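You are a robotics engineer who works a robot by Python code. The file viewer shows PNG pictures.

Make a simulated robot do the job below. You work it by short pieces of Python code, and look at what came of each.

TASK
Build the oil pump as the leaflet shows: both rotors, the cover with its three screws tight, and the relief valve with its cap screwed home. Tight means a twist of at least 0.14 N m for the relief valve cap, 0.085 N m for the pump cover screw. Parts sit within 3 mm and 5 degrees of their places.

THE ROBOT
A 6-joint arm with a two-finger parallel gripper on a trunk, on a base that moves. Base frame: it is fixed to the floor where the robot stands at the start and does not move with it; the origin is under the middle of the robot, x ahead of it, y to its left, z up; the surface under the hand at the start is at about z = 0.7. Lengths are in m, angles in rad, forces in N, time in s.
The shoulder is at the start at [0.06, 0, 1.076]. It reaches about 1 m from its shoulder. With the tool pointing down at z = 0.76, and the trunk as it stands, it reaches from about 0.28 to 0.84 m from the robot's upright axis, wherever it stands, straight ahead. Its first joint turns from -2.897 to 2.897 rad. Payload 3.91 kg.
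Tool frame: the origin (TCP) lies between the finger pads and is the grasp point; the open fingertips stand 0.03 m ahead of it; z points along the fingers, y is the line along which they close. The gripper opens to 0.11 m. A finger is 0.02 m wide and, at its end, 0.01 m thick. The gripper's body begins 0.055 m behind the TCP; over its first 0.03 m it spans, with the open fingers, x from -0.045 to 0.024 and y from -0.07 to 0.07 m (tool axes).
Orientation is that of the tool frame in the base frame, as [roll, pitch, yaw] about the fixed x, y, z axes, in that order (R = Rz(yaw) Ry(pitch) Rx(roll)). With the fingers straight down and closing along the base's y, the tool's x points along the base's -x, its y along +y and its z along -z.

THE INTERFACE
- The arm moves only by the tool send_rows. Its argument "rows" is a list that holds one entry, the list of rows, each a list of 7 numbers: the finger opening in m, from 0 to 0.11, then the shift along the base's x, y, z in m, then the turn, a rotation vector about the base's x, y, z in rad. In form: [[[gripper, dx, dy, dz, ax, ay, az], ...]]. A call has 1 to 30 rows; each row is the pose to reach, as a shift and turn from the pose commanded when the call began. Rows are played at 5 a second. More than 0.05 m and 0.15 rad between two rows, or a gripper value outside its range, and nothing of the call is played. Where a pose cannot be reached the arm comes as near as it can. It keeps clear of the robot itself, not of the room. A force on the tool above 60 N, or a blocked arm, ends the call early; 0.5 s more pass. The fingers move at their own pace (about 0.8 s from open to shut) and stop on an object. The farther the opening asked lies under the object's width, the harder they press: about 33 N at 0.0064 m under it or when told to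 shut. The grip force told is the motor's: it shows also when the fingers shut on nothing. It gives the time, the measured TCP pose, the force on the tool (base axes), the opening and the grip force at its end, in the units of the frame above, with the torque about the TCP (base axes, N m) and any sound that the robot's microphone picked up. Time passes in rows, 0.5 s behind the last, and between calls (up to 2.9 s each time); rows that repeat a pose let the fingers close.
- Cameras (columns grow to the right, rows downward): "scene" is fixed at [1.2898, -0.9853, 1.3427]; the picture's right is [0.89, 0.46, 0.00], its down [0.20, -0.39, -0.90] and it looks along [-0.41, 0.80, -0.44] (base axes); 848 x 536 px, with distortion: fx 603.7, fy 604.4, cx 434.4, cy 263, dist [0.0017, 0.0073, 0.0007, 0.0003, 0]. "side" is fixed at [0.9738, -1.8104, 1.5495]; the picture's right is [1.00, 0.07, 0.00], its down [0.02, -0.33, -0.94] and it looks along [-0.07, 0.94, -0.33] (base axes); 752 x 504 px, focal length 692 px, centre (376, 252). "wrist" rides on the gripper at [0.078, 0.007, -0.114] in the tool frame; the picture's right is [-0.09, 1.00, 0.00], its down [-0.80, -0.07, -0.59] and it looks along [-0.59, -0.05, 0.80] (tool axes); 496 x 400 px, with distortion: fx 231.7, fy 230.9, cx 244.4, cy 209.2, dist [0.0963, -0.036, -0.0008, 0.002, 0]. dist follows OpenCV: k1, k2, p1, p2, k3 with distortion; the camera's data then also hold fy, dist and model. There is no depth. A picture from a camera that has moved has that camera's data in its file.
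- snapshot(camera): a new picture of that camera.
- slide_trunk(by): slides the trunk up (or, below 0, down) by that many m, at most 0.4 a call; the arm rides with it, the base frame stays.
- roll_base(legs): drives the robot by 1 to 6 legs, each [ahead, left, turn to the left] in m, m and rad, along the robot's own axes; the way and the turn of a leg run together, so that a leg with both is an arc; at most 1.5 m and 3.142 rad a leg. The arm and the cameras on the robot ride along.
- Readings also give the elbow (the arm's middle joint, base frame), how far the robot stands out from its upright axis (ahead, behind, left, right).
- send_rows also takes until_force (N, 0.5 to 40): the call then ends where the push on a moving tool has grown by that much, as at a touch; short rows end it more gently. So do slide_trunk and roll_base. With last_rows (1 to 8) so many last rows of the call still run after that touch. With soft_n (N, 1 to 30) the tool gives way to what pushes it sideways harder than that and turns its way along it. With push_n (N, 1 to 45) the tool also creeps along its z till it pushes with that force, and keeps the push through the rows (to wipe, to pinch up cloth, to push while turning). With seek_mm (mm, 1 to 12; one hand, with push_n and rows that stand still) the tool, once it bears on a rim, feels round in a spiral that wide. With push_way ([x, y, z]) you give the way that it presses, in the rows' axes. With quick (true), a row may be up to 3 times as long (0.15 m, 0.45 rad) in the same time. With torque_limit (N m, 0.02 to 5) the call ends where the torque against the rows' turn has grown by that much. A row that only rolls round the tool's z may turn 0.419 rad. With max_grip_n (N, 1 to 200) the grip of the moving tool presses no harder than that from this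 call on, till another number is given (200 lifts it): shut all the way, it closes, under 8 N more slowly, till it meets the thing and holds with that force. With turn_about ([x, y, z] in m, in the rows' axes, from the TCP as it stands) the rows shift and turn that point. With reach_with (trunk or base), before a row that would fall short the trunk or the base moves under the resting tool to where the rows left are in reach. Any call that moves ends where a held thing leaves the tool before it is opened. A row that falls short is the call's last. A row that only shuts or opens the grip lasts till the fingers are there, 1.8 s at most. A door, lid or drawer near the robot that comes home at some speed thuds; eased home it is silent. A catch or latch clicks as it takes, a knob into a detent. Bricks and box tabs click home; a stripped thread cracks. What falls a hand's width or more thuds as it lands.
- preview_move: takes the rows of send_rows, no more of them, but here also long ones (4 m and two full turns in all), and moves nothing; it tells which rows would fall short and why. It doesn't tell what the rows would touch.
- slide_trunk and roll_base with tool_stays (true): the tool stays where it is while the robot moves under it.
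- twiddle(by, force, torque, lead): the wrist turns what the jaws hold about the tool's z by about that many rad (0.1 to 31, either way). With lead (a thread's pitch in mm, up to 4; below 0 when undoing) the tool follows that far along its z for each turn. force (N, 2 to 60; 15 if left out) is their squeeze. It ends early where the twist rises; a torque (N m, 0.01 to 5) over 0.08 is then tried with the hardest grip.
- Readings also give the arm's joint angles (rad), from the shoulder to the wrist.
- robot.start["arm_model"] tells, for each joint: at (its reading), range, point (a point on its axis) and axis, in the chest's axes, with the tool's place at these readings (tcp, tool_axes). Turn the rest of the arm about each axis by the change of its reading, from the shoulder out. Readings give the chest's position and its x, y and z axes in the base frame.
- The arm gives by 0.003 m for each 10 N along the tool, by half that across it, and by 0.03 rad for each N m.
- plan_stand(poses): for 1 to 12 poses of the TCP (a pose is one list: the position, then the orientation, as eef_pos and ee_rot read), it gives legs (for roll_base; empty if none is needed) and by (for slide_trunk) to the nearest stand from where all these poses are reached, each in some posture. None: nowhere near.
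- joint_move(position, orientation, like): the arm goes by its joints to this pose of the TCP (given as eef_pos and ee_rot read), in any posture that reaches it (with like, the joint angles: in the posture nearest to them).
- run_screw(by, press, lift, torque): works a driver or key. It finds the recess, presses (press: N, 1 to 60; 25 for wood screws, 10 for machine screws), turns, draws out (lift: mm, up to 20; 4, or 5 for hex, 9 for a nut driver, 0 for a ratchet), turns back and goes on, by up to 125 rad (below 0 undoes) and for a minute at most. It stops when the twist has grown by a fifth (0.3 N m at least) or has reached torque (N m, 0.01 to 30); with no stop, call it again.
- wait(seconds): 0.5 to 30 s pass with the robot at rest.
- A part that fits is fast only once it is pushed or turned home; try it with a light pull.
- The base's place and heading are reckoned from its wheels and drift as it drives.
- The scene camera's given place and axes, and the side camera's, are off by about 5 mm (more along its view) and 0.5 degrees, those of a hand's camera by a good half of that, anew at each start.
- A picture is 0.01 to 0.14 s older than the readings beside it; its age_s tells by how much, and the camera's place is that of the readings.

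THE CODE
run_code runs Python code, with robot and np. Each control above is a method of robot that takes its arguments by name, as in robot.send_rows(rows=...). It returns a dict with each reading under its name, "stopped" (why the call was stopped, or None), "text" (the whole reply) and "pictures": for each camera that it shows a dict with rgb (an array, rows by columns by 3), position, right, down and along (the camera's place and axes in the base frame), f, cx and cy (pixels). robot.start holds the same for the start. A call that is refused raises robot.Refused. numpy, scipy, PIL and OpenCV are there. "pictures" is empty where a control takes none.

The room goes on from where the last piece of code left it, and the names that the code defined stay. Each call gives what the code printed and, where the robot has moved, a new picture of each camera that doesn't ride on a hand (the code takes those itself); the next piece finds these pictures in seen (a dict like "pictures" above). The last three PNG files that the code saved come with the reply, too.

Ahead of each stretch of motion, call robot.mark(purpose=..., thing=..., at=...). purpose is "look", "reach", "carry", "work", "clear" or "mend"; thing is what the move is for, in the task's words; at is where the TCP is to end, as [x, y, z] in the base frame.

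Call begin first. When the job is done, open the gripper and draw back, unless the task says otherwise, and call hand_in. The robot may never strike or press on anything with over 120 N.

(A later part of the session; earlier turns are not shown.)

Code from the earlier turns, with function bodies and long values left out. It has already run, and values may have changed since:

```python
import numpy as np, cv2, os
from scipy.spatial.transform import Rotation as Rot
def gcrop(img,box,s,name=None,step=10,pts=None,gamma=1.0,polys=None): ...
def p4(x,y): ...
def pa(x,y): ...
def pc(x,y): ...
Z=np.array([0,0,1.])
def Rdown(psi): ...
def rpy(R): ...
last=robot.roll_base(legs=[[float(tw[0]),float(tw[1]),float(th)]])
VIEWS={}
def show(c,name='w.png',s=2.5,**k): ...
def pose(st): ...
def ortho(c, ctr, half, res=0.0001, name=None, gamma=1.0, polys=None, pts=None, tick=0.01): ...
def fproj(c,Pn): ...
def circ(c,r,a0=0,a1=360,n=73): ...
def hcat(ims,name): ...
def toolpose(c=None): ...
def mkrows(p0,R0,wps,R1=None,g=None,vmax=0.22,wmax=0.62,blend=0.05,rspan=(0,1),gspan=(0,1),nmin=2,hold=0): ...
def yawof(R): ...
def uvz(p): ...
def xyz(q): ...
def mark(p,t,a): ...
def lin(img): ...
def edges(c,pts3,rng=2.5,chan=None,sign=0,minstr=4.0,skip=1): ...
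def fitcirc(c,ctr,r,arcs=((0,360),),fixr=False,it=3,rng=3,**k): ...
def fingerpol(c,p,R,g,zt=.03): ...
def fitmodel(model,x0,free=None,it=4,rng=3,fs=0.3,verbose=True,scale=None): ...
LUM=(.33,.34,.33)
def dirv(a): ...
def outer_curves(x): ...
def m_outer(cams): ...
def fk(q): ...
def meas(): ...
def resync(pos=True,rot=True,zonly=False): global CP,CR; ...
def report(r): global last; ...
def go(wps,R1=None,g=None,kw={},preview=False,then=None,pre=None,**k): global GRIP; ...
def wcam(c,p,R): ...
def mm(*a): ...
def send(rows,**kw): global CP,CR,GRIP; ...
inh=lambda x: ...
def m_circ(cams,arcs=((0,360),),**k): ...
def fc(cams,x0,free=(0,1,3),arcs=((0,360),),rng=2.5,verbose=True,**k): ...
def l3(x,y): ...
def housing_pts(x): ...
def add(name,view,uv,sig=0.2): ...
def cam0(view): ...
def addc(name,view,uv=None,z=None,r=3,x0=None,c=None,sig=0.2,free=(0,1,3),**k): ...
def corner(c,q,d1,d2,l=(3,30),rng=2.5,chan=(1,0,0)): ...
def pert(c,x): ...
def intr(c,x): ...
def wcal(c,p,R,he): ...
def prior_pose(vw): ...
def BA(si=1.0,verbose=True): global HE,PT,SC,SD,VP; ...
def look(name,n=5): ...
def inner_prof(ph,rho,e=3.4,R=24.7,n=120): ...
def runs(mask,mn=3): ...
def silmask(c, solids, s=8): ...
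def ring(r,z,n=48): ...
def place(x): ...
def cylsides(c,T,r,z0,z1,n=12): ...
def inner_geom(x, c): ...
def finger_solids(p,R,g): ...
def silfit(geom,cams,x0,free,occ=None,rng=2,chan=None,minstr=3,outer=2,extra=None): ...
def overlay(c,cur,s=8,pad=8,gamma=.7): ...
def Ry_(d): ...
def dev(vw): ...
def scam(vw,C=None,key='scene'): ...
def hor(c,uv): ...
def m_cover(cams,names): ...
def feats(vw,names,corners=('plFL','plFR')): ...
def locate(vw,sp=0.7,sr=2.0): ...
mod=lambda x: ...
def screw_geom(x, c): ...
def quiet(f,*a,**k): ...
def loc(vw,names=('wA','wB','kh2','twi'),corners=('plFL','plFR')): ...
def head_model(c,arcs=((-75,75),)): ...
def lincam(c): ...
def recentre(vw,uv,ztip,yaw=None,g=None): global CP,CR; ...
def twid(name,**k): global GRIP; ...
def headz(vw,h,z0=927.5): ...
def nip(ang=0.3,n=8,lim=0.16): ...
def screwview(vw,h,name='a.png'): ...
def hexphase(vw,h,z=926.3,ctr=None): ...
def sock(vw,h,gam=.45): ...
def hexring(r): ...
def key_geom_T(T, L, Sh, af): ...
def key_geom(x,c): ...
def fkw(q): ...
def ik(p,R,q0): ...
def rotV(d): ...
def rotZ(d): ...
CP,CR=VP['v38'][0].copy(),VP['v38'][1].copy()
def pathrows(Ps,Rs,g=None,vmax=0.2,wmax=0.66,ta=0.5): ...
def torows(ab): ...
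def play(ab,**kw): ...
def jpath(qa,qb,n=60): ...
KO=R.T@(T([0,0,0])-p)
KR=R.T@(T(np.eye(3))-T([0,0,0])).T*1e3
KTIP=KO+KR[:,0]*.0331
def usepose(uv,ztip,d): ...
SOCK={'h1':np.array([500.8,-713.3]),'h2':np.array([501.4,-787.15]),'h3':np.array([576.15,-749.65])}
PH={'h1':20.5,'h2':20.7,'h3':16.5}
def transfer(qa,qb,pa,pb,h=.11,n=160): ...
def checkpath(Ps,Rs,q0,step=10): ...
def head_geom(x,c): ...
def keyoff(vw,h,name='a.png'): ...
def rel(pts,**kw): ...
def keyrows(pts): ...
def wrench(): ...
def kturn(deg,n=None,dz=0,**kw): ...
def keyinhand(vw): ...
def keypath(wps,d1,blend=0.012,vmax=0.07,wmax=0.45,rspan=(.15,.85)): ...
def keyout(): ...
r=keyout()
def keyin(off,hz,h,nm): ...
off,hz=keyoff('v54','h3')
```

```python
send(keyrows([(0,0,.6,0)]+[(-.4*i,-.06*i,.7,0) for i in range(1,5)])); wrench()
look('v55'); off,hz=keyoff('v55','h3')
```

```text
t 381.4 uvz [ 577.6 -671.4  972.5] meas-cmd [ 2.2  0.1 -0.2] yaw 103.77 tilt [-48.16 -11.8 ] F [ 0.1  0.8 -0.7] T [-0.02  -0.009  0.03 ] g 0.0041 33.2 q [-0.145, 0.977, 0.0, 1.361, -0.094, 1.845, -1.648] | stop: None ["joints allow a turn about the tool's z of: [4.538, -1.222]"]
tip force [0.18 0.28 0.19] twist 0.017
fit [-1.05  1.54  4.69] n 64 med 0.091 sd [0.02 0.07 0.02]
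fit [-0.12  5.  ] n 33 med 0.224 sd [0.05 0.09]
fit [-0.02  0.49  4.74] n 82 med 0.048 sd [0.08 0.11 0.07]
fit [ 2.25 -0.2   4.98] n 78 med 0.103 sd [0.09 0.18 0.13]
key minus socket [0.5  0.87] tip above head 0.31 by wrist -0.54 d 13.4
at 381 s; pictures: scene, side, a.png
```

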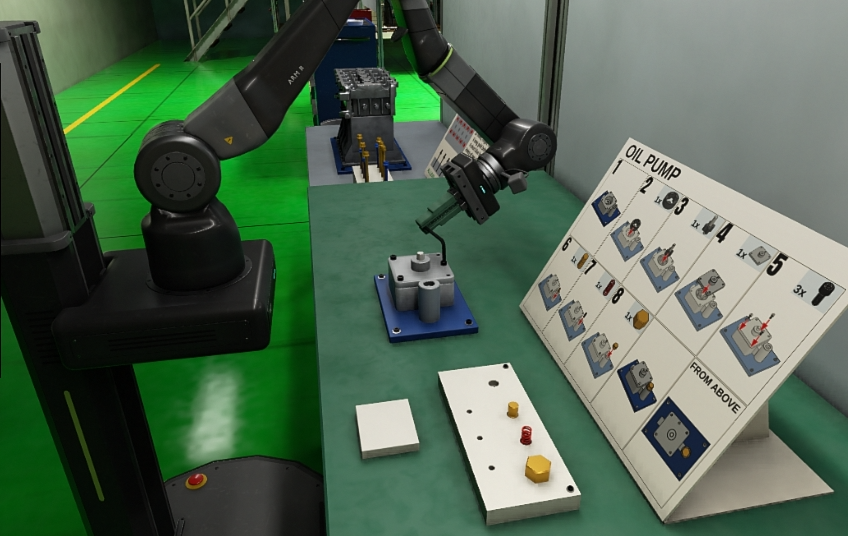

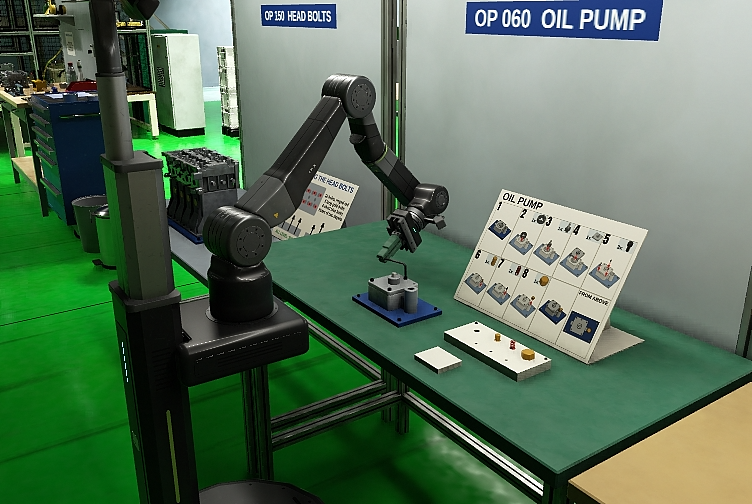

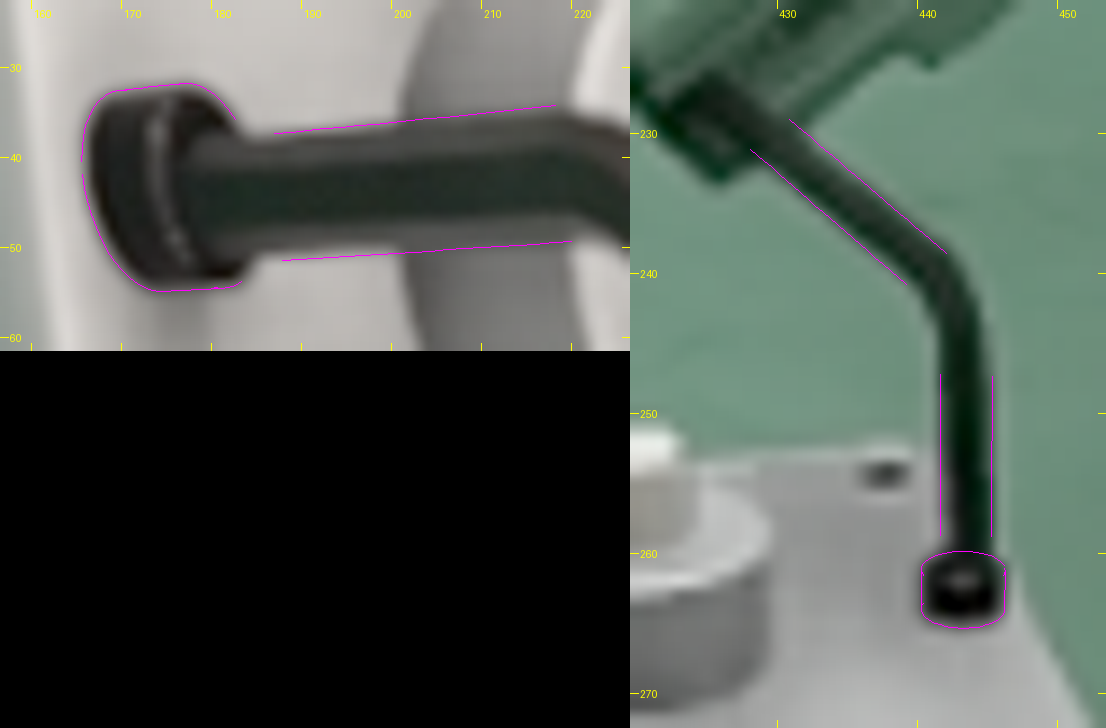

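```python
send(keyrows([(-.05*i,-.17*i,-.2*i,0) for i in range(1,5)])); x=wrench()
look('v56'); off,hz=keyoff('v56','h3')
```

```text
t 382.2 uvz [ 577.3 -671.7  971.7] meas-cmd [ 2.2  0.4 -0.2] yaw 103.78 tilt [-48.2  -11.87] F [-0.1 -0.7  0. ] T [-0.033 -0.025  0.   ] g 0.0041 32.8 q [-0.145, 0.979, 0.0, 1.363, -0.094, 1.841, -1.648] | stop: None ["joints allow a turn about the tool's z of: [4.538, -1.222]"]
tip force [ 0.25 -0.68  0.02] twist -0.021
fit [-1.35  1.8   4.7 ] n 64 med 0.071 sd [0.02 0.06 0.02]
fit [-0.14  4.94] n 33 med 0.177 sd [0.04 0.07]
fit [-0.02  0.49  4.74] n 82 med 0.048 sd [0.08 0.11 0.07]
fit [ 1.99 -0.26  4.74] n 76 med 0.154 sd [0.12 0.2  0.16]
key minus socket [0.03 0.6 ] tip above head -0.48 by wrist -1.53 d 13.4
at 382 s; pictures: scene, side, a.png
```

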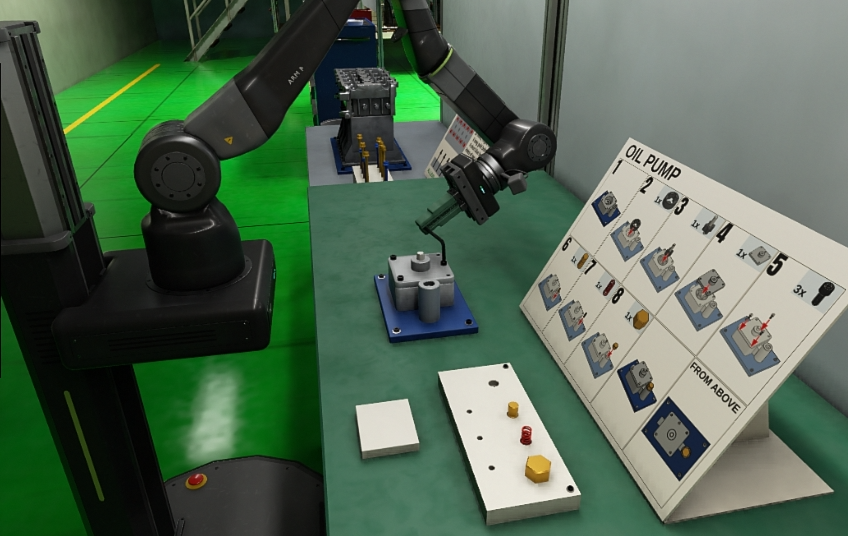

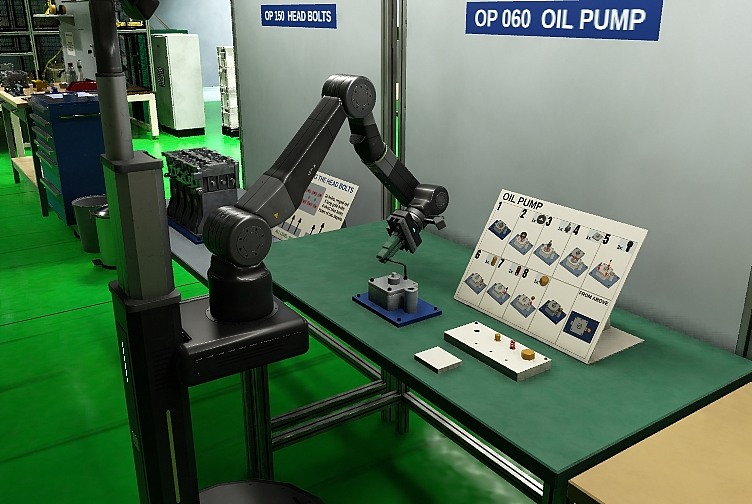

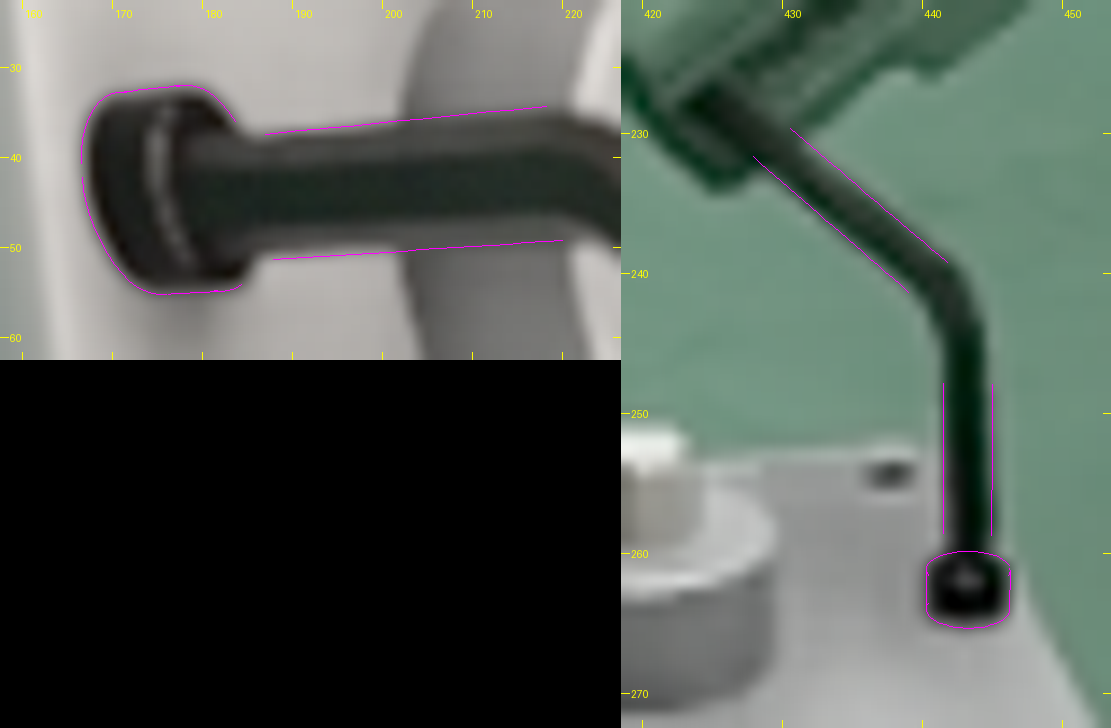

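```python
r=send(keyrows([(0,-min(.5,.2*i),-.55*i,0) for i in range(1,7)]),until_force=3); wrench()
look('v57'); off,hz=keyoff('v57','h3')
def refit_key(vws):
    global KO,KR,KTIP
    res=[]
    for vw in vws:
        v=VIEWS[vw]; p,R=prior_pose(vw); w=wcal(v['wrist'],p,R,HE)
        def kg(x,c):
            M=Rot.from_rotvec(np.radians([x[4],x[0],x[3]])).as_matrix(); g=np.array([0,0,.0245])
            T=lambda L:p+(((KO+np.asarray(L,float)@KR.T/1e3)-g)@M.T+g+np.array([x[1],0,x[2]])/1e3)@R.T
            sol,cur=key_geom_T(T,92,33.1,x[5]); return sol,[q[:26] for q in cur[:6]]+[q[:15] for q in cur[6:12]]
        x,cur=silfit(kg,[w,scam(vw)],[0,0,0,0,0,4.85],free=[0,1,2,3,5],chan=LUM,rng=2); res.append(x)
    return np.array(res)
refit_key(['v43','v45','v52','v55','v56','v57'])
```

```text
t 383.5 uvz [ 575.9 -671.5  971. ] meas-cmd [0.7 1.1 2.4] yaw 103.8 tilt [-48.16 -11.94] F [-0.2  1.   0.7] T [-0.042 -0.005  0.   ] g 0.0041 33.6 q [-0.143, 0.979, 0.0, 1.363, -0.096, 1.84, -1.648] | stop: stopped in row 4: the force on the tool changed by as much as was asked; the commanded pose now lies on the row's line, as far along as the tool got ["joints allow a turn about the tool's z of: [4.538, -1.222]", "stopped in row 4: the force on the tool changed by as much as was asked; the commanded pose now lies on the row's line, as far along as the tool got"]
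tip force [0.01 0.89 0.97] twist 0.002
fit [-0.52  1.89  4.71] n 66 med 0.097 sd [0.02 0.06 0.02]
fit [-0.14  4.98] n 33 med 0.249 sd [0.05 0.09]
fit [-0.02  0.49  4.74] n 82 med 0.048 sd [0.08 0.11 0.07]
fit [ 2.27 -0.72  4.5 ] n 74 med 0.124 sd [0.1  0.18 0.13]
key minus socket [-0.43 -0.04] tip above head -1.39 by wrist -2.07 d 13.3
fit [ 0.68 -0.19 -0.07  0.31  0.    4.93] n 175 med 0.133 sd [0.2  0.04 0.19 0.04 0.04]
fit [ 0.14 -0.15 -0.    0.33  0.    4.86] n 164 med 0.122 sd [0.21 0.04 0.19 0.05 0.04]
fit [ 1.13 -0.18  1.06  0.16  0.    4.89] n 186 med 0.178 sd [0.29 0.05 0.26 0.04 0.04]
fit [ 2.43 -0.19  0.6   0.23  0.    4.87] n 207 med 0.12 sd [0.2  0.04 0.19 0.03 0.04]
fit [ 2.34 -0.2   0.8   0.19  0.    4.84] n 206 med 0.138 sd [0.23 0.05 0.2  0.03 0.04]
fit [ 2.52 -0.21  0.95  0.24  0.    4.87] n 199 med 0.165 sd [0.25 0.05 0.22 0.03 0.04]
at 384 s; pictures: scene, side, a.png
```

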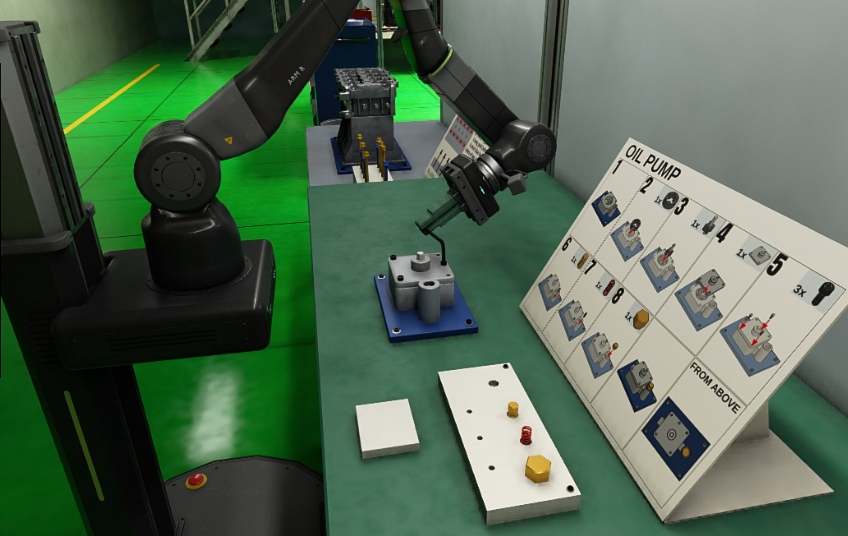

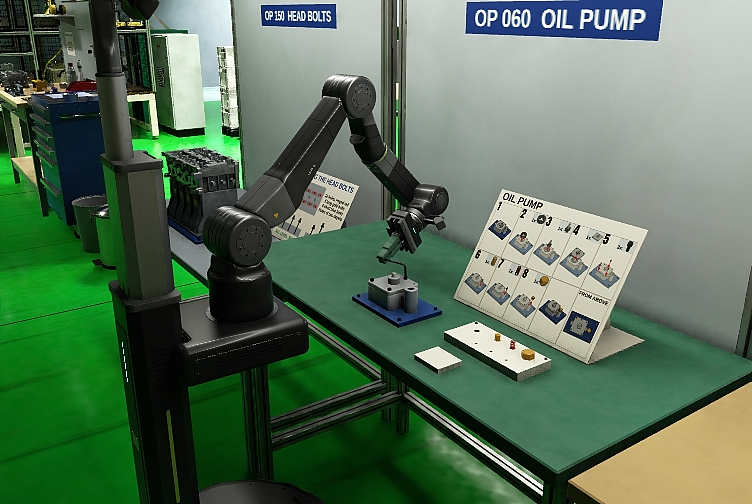

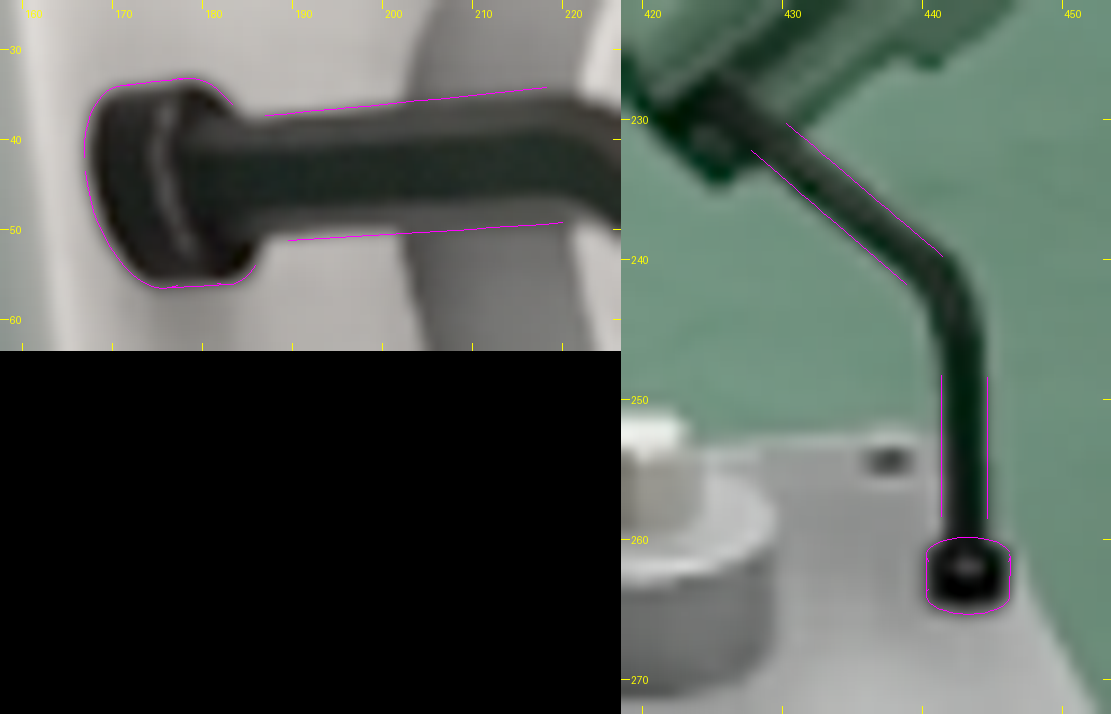

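```python
def setkey(x):
    global KO,KR,KTIP
    M=Rot.from_rotvec(np.radians([x[4],x[0],x[3]])).as_matrix(); g=np.array([0,0,.0245])
    KO=M@(KO-g)+g+np.array([x[1],0,x[2]])/1e3; KR=M@KR; KTIP=KO+KR[:,0]*.0331; print('tip',KTIP*1e3)
K0=(KO.copy(),KR.copy())
setkey([2.43,-.2,.8,.22,0])
for vw in ('v54','v55','v56','v57'):
    off,hz=quiet(keyoff,vw,'h3'); print(vw,off.round(2),round(hz,2))
hcat([gcrop(VIEWS[k]['wrist']['rgb'],(160,28,200,62),9,gamma=.45) for k in ('v46','v48','v49','v57')],'a.png')
```

```text
tip [ 76.6182 -28.0145  38.8099]
v54 [ 1.91 -0.07] 1.13
v55 [0.55 0.5 ] 1.73
v56 [0.07 0.25] 0.94
v57 [-0.37 -0.39] 0.05
at 384 s; pictures: a.png
```

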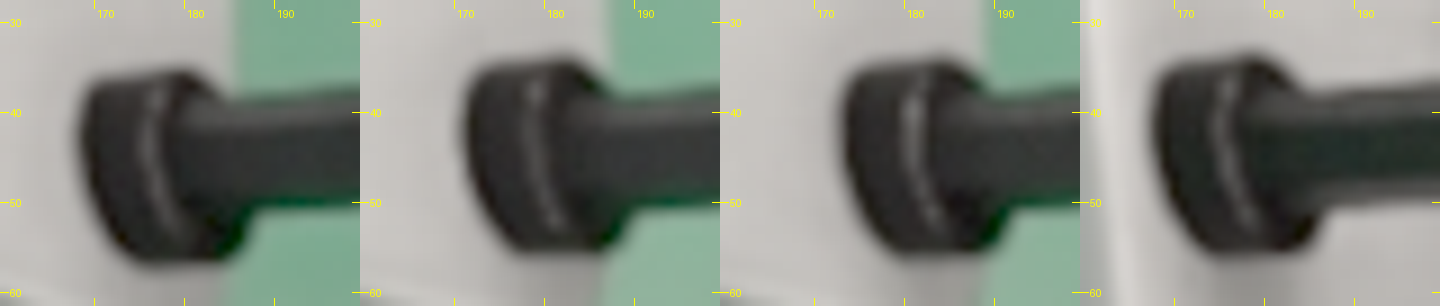

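```python
send(keyrows([(.1*i,.08*i,-.25*i,0) for i in range(1,5)])); x=wrench()
look('v58'); off,hz=quiet(keyoff,'v58','h3'); print(off,hz)
```

```text
t 384.4 uvz [ 575.9 -671.5  971. ] meas-cmd [-0.4 -0.3  1. ] yaw 103.73 tilt [-48.17 -11.89] F [-1.   2.3  1.5] T [-0.05   0.002 -0.03 ] g 0.0041 33.7 q [-0.143, 0.979, 0.0, 1.363, -0.096, 1.84, -1.648] | stop: None ["joints allow a turn about the tool's z of: [4.538, -1.222]"]
tip force [-0.45  2.17  1.75] twist 0.007
[-0.3734 -0.3935] -0.012708798193152127
at 384 s; pictures: scene, side, a.png
```

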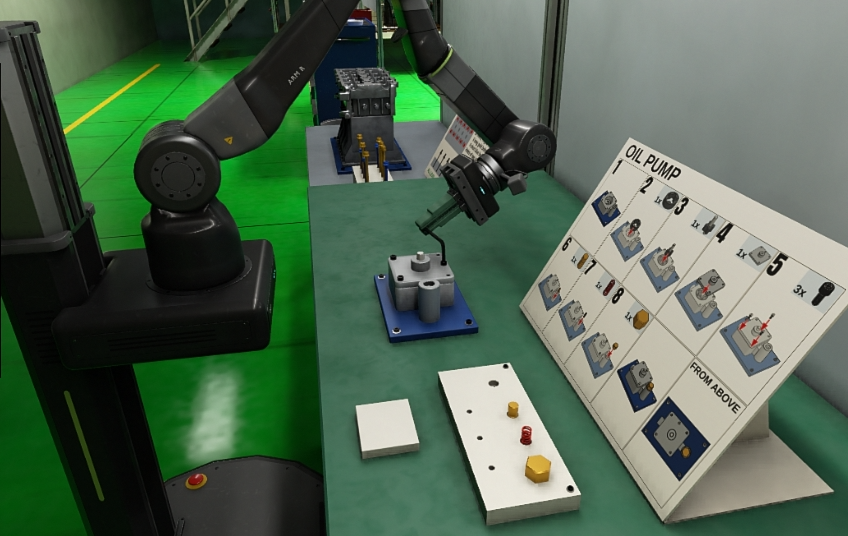

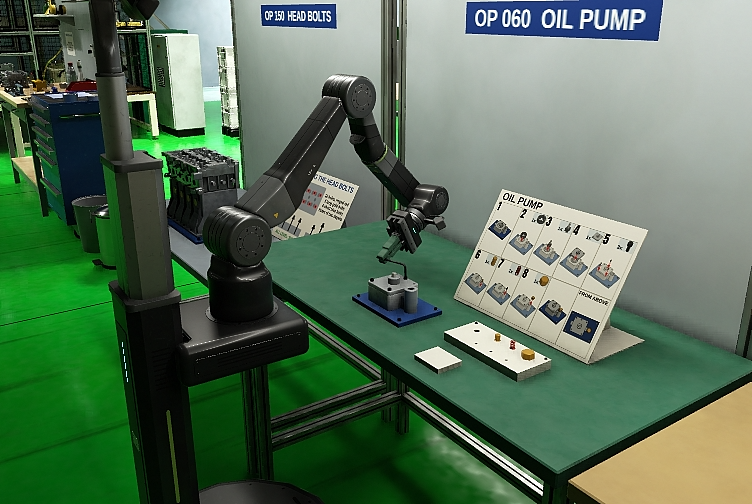

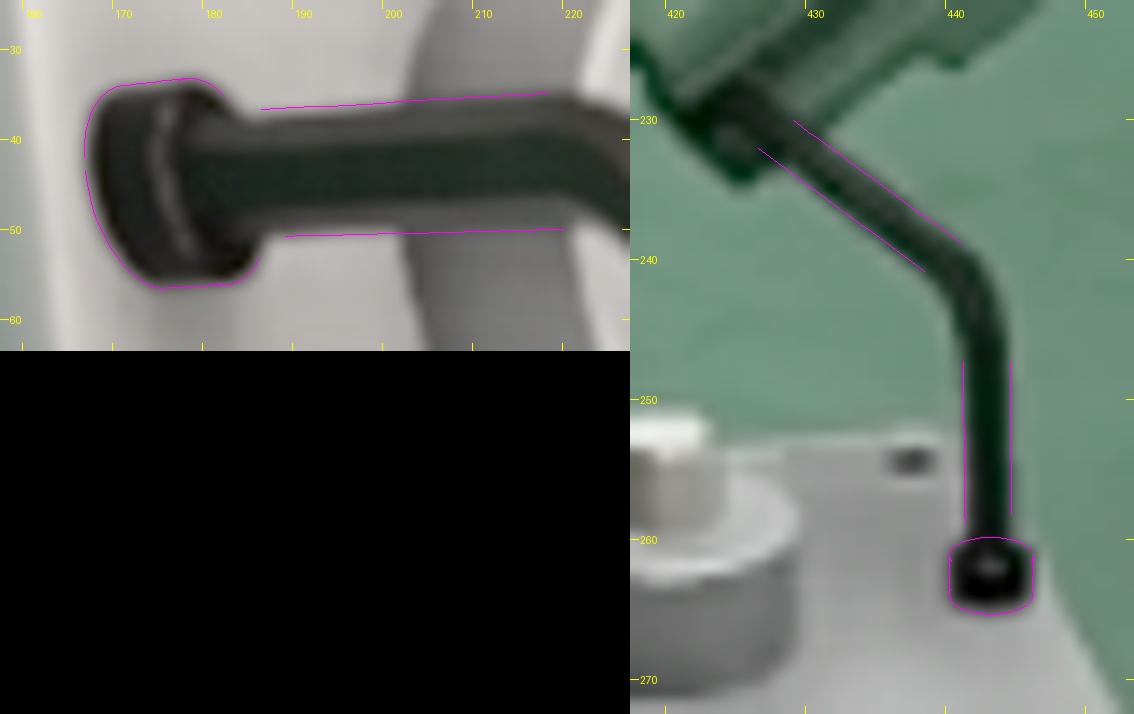

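```python
send(keyrows([(.06*i,.16*i,0,-.5*i) for i in range(1,5)])); x=wrench()
look('v59'); off,hz=quiet(keyoff,'v59','h3'); print(off,hz)
```

```text
t 385.5 uvz [ 579.3 -671.3  969.3] meas-cmd [-0.  -0.7 -0.7] yaw 101.87 tilt [-48.6 -10.3] F [-0.5 -0.2 -0.5] T [-0.037  0.017 -0.07 ] g 0.0041 32.9 q [-0.133, 0.99, 0.0, 1.344, -0.075, 1.855, -1.632] | stop: None ["joints allow a turn about the tool's z of: [4.538, -1.222]"]
tip force [-0.46 -0.51  0.05] twist -0.035
[-0.3529 -0.2571] -1.2596293094707602
at 385 s; pictures: scene, side, a.png
```

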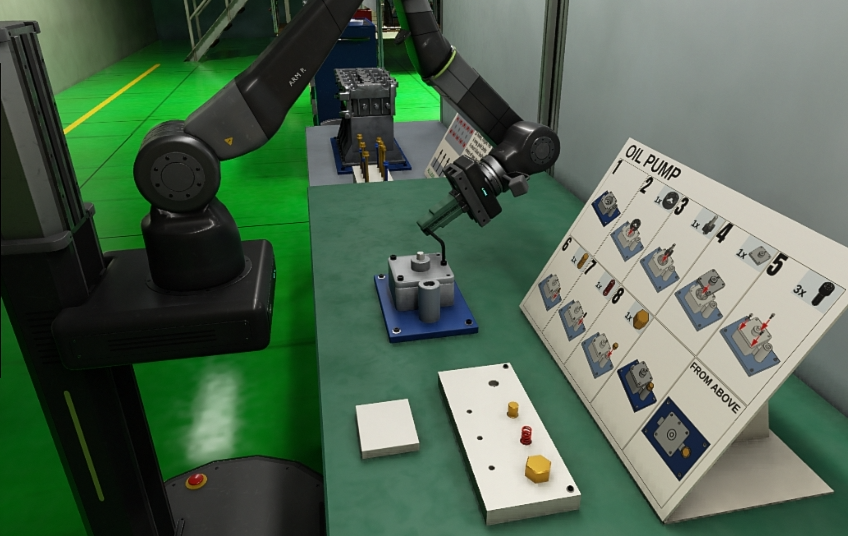

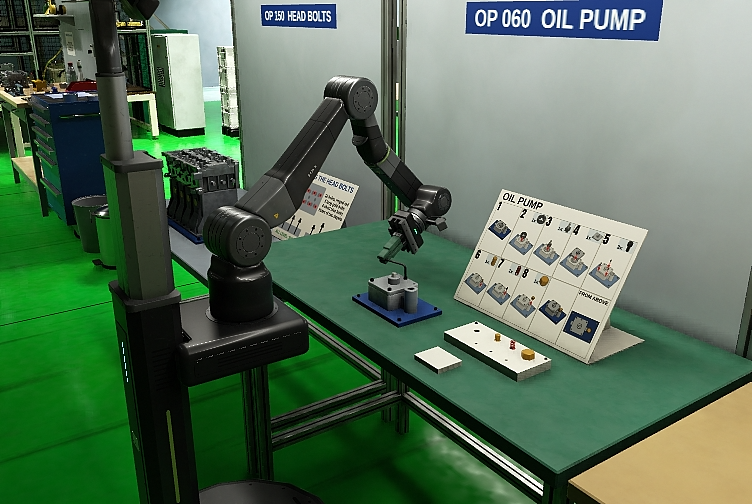

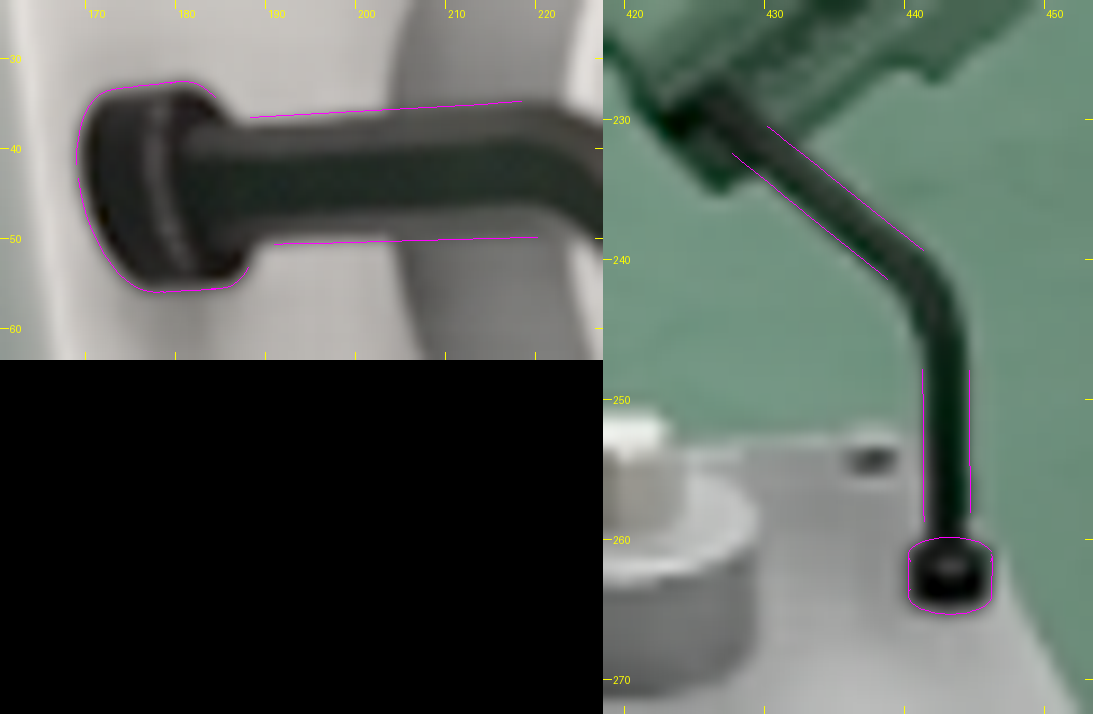

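```python
a=CR@KTIP; mark('work','pump cover screw',CP+a-rotZ(-22)@a)
rows=keyrows([(0,0,-.6,-.5),(0,0,-1.1,-1.5)]+[(0,0,-1.3,-1.5-20.5*(i+1)/8) for i in range(8)])
pv=robot.preview_move(rows=[rows])['text']; print(pv)
def twist2():
    a=CR@KTIP; return float(last['torque'][2]-np.cross(a,last['ft_force'])[2])
if 'every row' in pv:
    send(rows); wrench(); print('direct',twist2())
look('v60'); off,hz=quiet(keyoff,'v60','h3'); print(off,hz)
```

```text
every row is in reach
t 387.7 uvz [ 607.1 -677.7  968.4] meas-cmd [-1.7 -0.  -0.2] yaw 80.32 tilt [-49.11   8.35] F [-3.2  1.1  2.9] T [0.011 0.158 0.06 ] g 0.0041 33.0 q [-0.003, 1.04, 0.0, 1.183, 0.152, 1.963, -1.429] | stop: None ["joints allow a turn about the tool's z of: [4.363, -1.571]"]
tip force [-2.9   1.85  1.35] twist 0.33
direct 0.32922062120978246
[-0.4687  0.0126] -1.7106493866085015
at 388 s; pictures: scene, side, a.png
```

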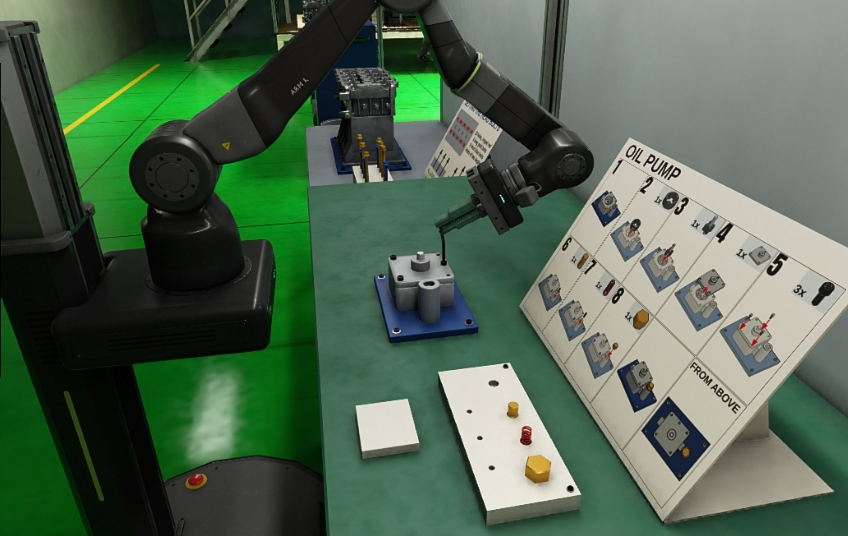

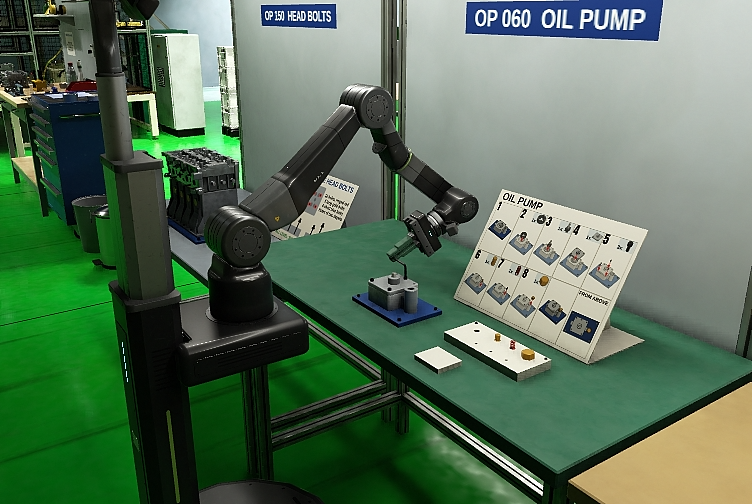

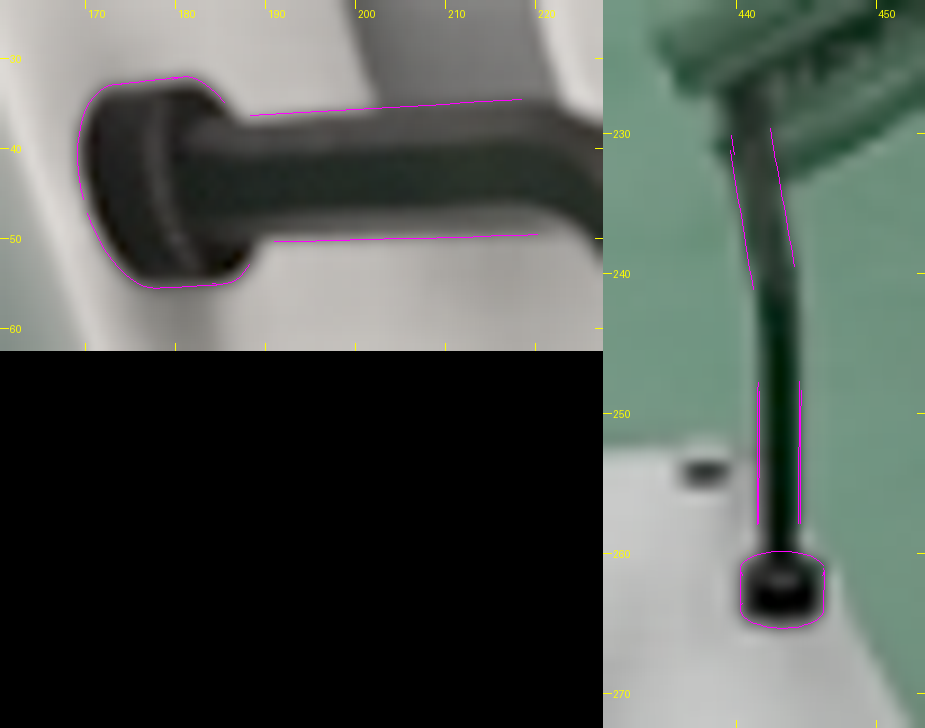

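```python
mark('clear','pump cover screw',CP+0.005*Z)
r=send(keyrows([(-.4,.2,.4,3),(-.6,.3,.8,6),(-.6,.3,1.8,7),(-.6,.3,3.5,7),(-.6,.3,6,7)]),until_force=8); wrench()
if not r['stopped']:
    t0=uvz(CP+CR@KTIP)*1e3
    mark('carry','hex key',usepose(SOCK['h2'],923.7,PH['h2'])[0])
    send(keypath([[t0[0],t0[1],962],[*SOCK['h2'],962],[*SOCK['h2'],930.5]],PH['h2'],blend=.018))
    v=look('v61'); off,hz=keyoff('v61','h2'); keyinhand('v61').save('b.png'); refit_key(['v61'])
```

```text
t 389.1 uvz [ 599.8 -674.3  974.6] meas-cmd [ 0.7 -0.4 -0.1] yaw 86.98 tilt [-49.49   2.72] F [-0.1 -0.1 -0.6] T [ 0.022 -0.005  0.03 ] g 0.0041 33.2 q [-0.045, 1.014, 0.0, 1.229, 0.084, 1.941, -1.497] | stop: None ["joints allow a turn about the tool's z of: [4.363, -1.396]"]
tip force [-0.1  -0.17 -0.43] twist 0.033
t 392.1 uvz [ 494.6 -710.9  976.1] meas-cmd [-0.5 -1.4 -0.1] yaw 109.34 tilt [-47.17 -15.49] F [-0.6 -0.1  0.1] T [0.042 0.005 0.03 ] g 0.0041 33.0 q [-0.113, 0.86, 0.0, 1.663, -0.187, 1.653, -1.733] | stop: None ["joints allow a turn about the tool's z of: [4.712, -1.222]"]
fit [-1.    1.73  4.73] n 65 med 0.053 sd [0.02 0.06 0.02]
fit [-0.1   4.87] n 37 med 0.054 sd [0.02 0.04]
fit [-0.16  0.75  4.6 ] n 85 med 0.103 sd [0.09 0.1  0.08]
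fit [-0.09 -0.42  4.76] n 82 med 0.044 sd [0.08 0.13 0.09]
key minus socket [-0.05  0.43] tip above head 2.61 by wrist 2.06 d 20.8
fit [ 0.12  0.1   0.41 -0.01  0.    4.94] n 191 med 0.096 sd [0.17 0.03 0.16 0.03 0.03]
at 392 s; pictures: scene, side, a.png, b.png
```

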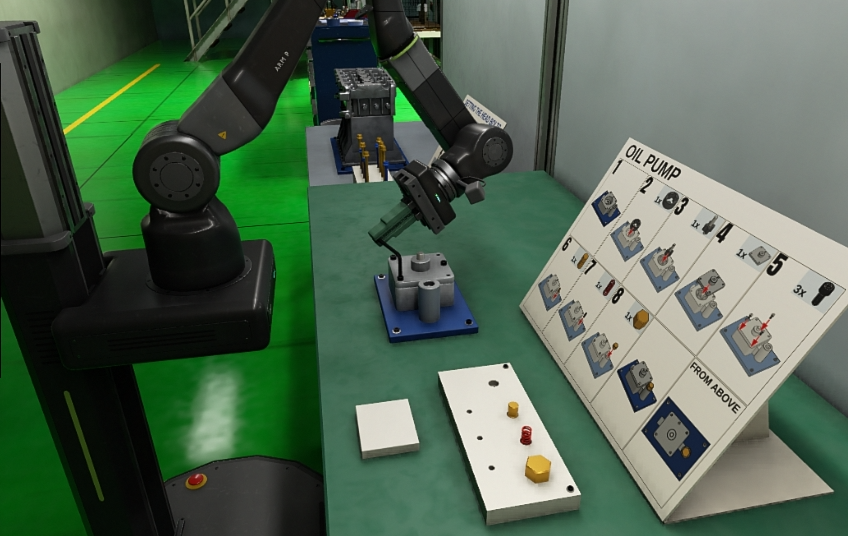

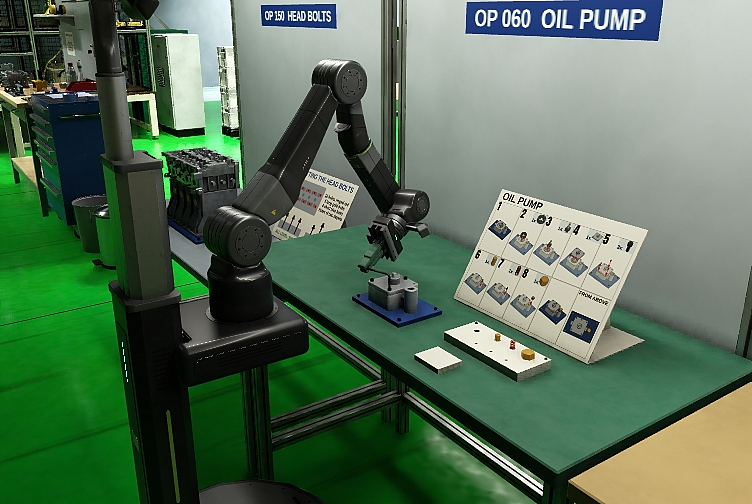

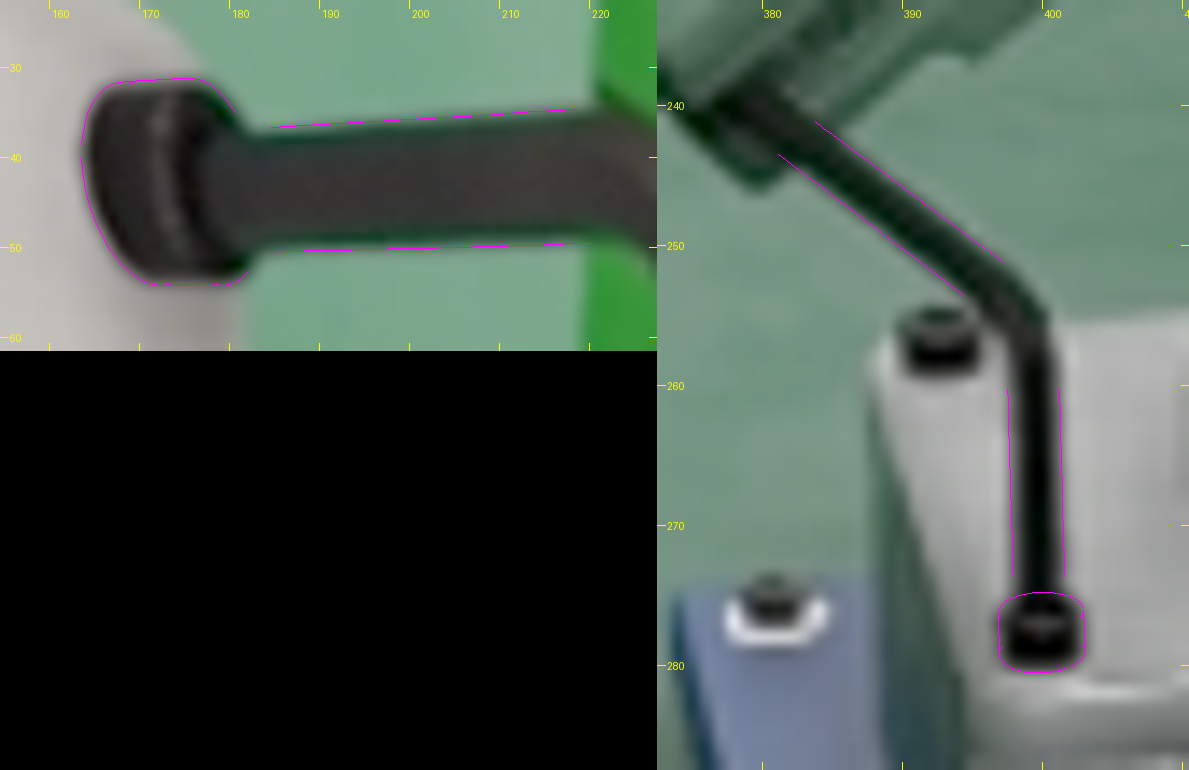

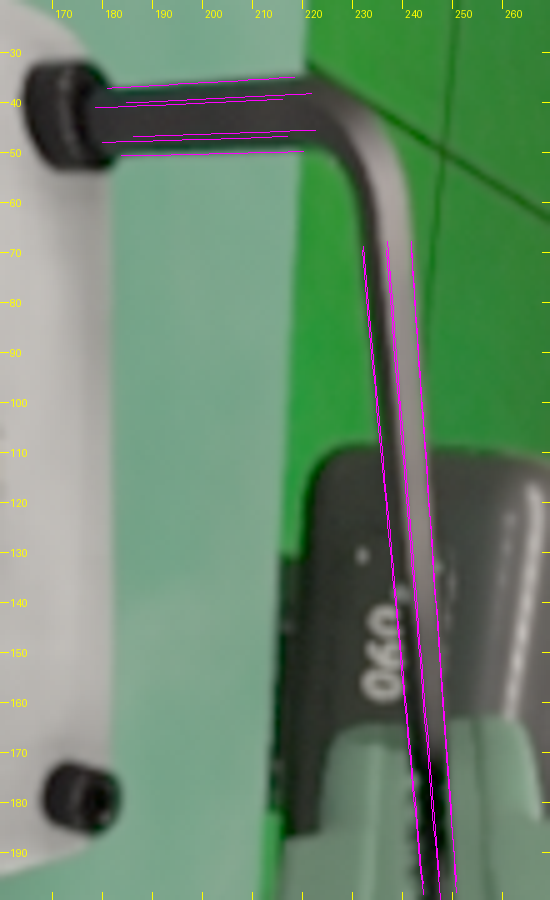

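```python
import inspect
mark('work','pump cover screw',CP+mm(0,-.4,-4))
r=send(keyrows([(0,-.3,-1.0,0),(0,-.45,-2.0,0),(0,-.5,-3.0,-.5),(0,-.5,-3.8,-1.0),(0,-.5,-4.4,-1.5)]),until_force=3)
wrench(); look('v70'); keyoff('v70','h2')
```

```text
t 393.6 uvz [ 497.2 -710.4  971. ] meas-cmd [ 0.1 -0.5 -0.9] yaw 107.71 tilt [-47.69 -14.16] F [ 0.9  0.2 -0.3] T [-0.013 -0.016  0.04 ] g 0.0041 32.6 q [-0.101, 0.876, 0.0, 1.649, -0.171, 1.658, -1.724] | stop: None ["joints allow a turn about the tool's z of: [4.712, -1.222]"]
tip force [ 0.58 -0.05  0.04] twist -0.005
fit [-0.63  1.25  4.75] n 66 med 0.055 sd [0.02 0.06 0.02]
fit [-0.11  4.88] n 30 med 0.046 sd [0.02 0.04]
fit [-0.16  0.75  4.6 ] n 85 med 0.103 sd [0.09 0.1  0.08]
fit [-0.32 -0.72  4.74] n 74 med 0.049 sd [0.09 0.14 0.1 ]
key minus socket [-0.23 -0.1 ] tip above head -2.48 by wrist -2.25 d 19.2
at 394 s; pictures: scene, side, a.png
```

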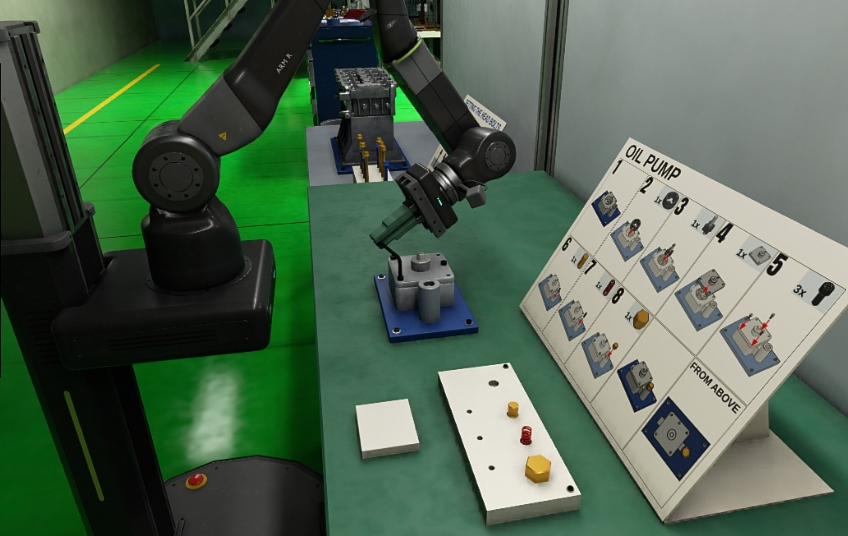

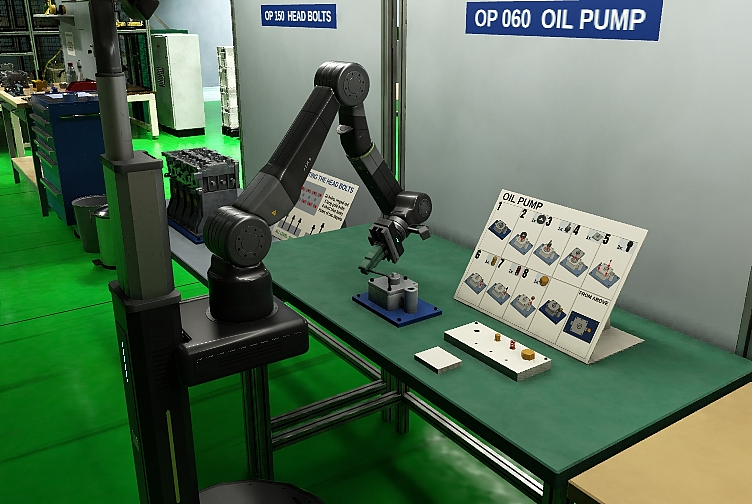

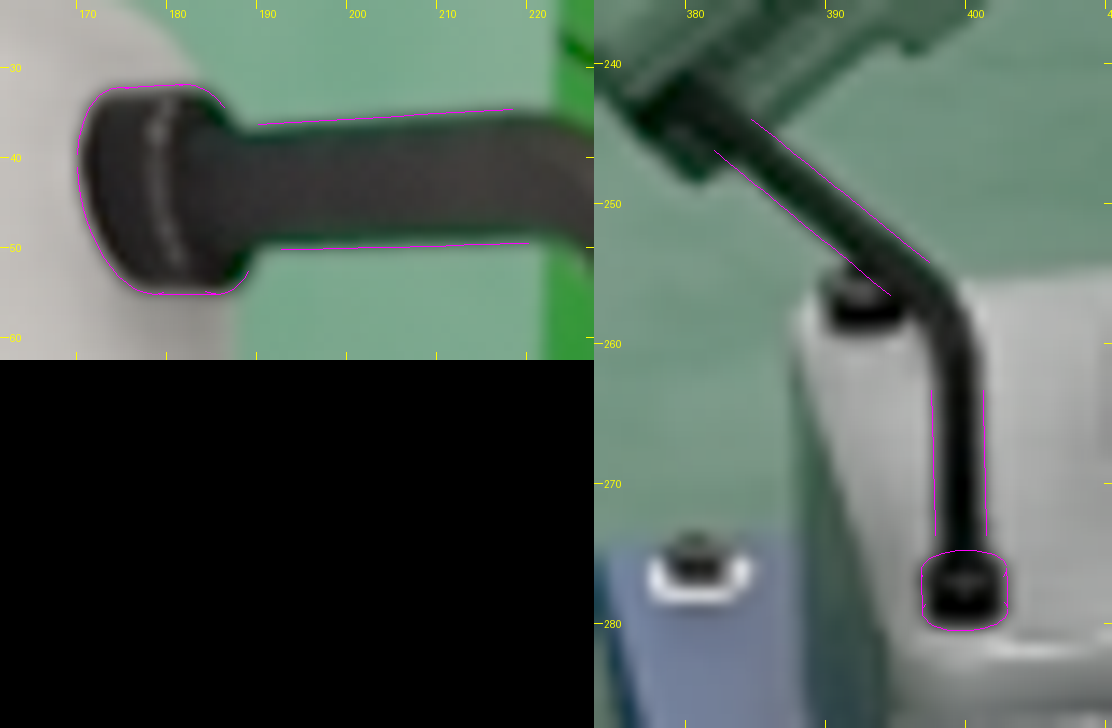

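```python
x=kturn(-18,dz=-.3); print(twist2())
```

```text
t 395.3 uvz [ 521.  -713.4  972. ] meas-cmd [-0.3 -1.1  0.5] yaw 89.77 tilt [-49.81   1.19] F [-2.4  0.7  0.5] T [ 0.097  0.025 -0.05 ] g 0.0041 33.4 q [0.014, 0.92, 0.0, 1.497, 0.0, 1.778, -1.609] | stop: None ["joints allow a turn about the tool's z of: [4.538, -1.396]"]
tip force [-1.44  1.09 -0.47] twist 0.08
0.1422041725865934
at 395 s; pictures: scene, side
```

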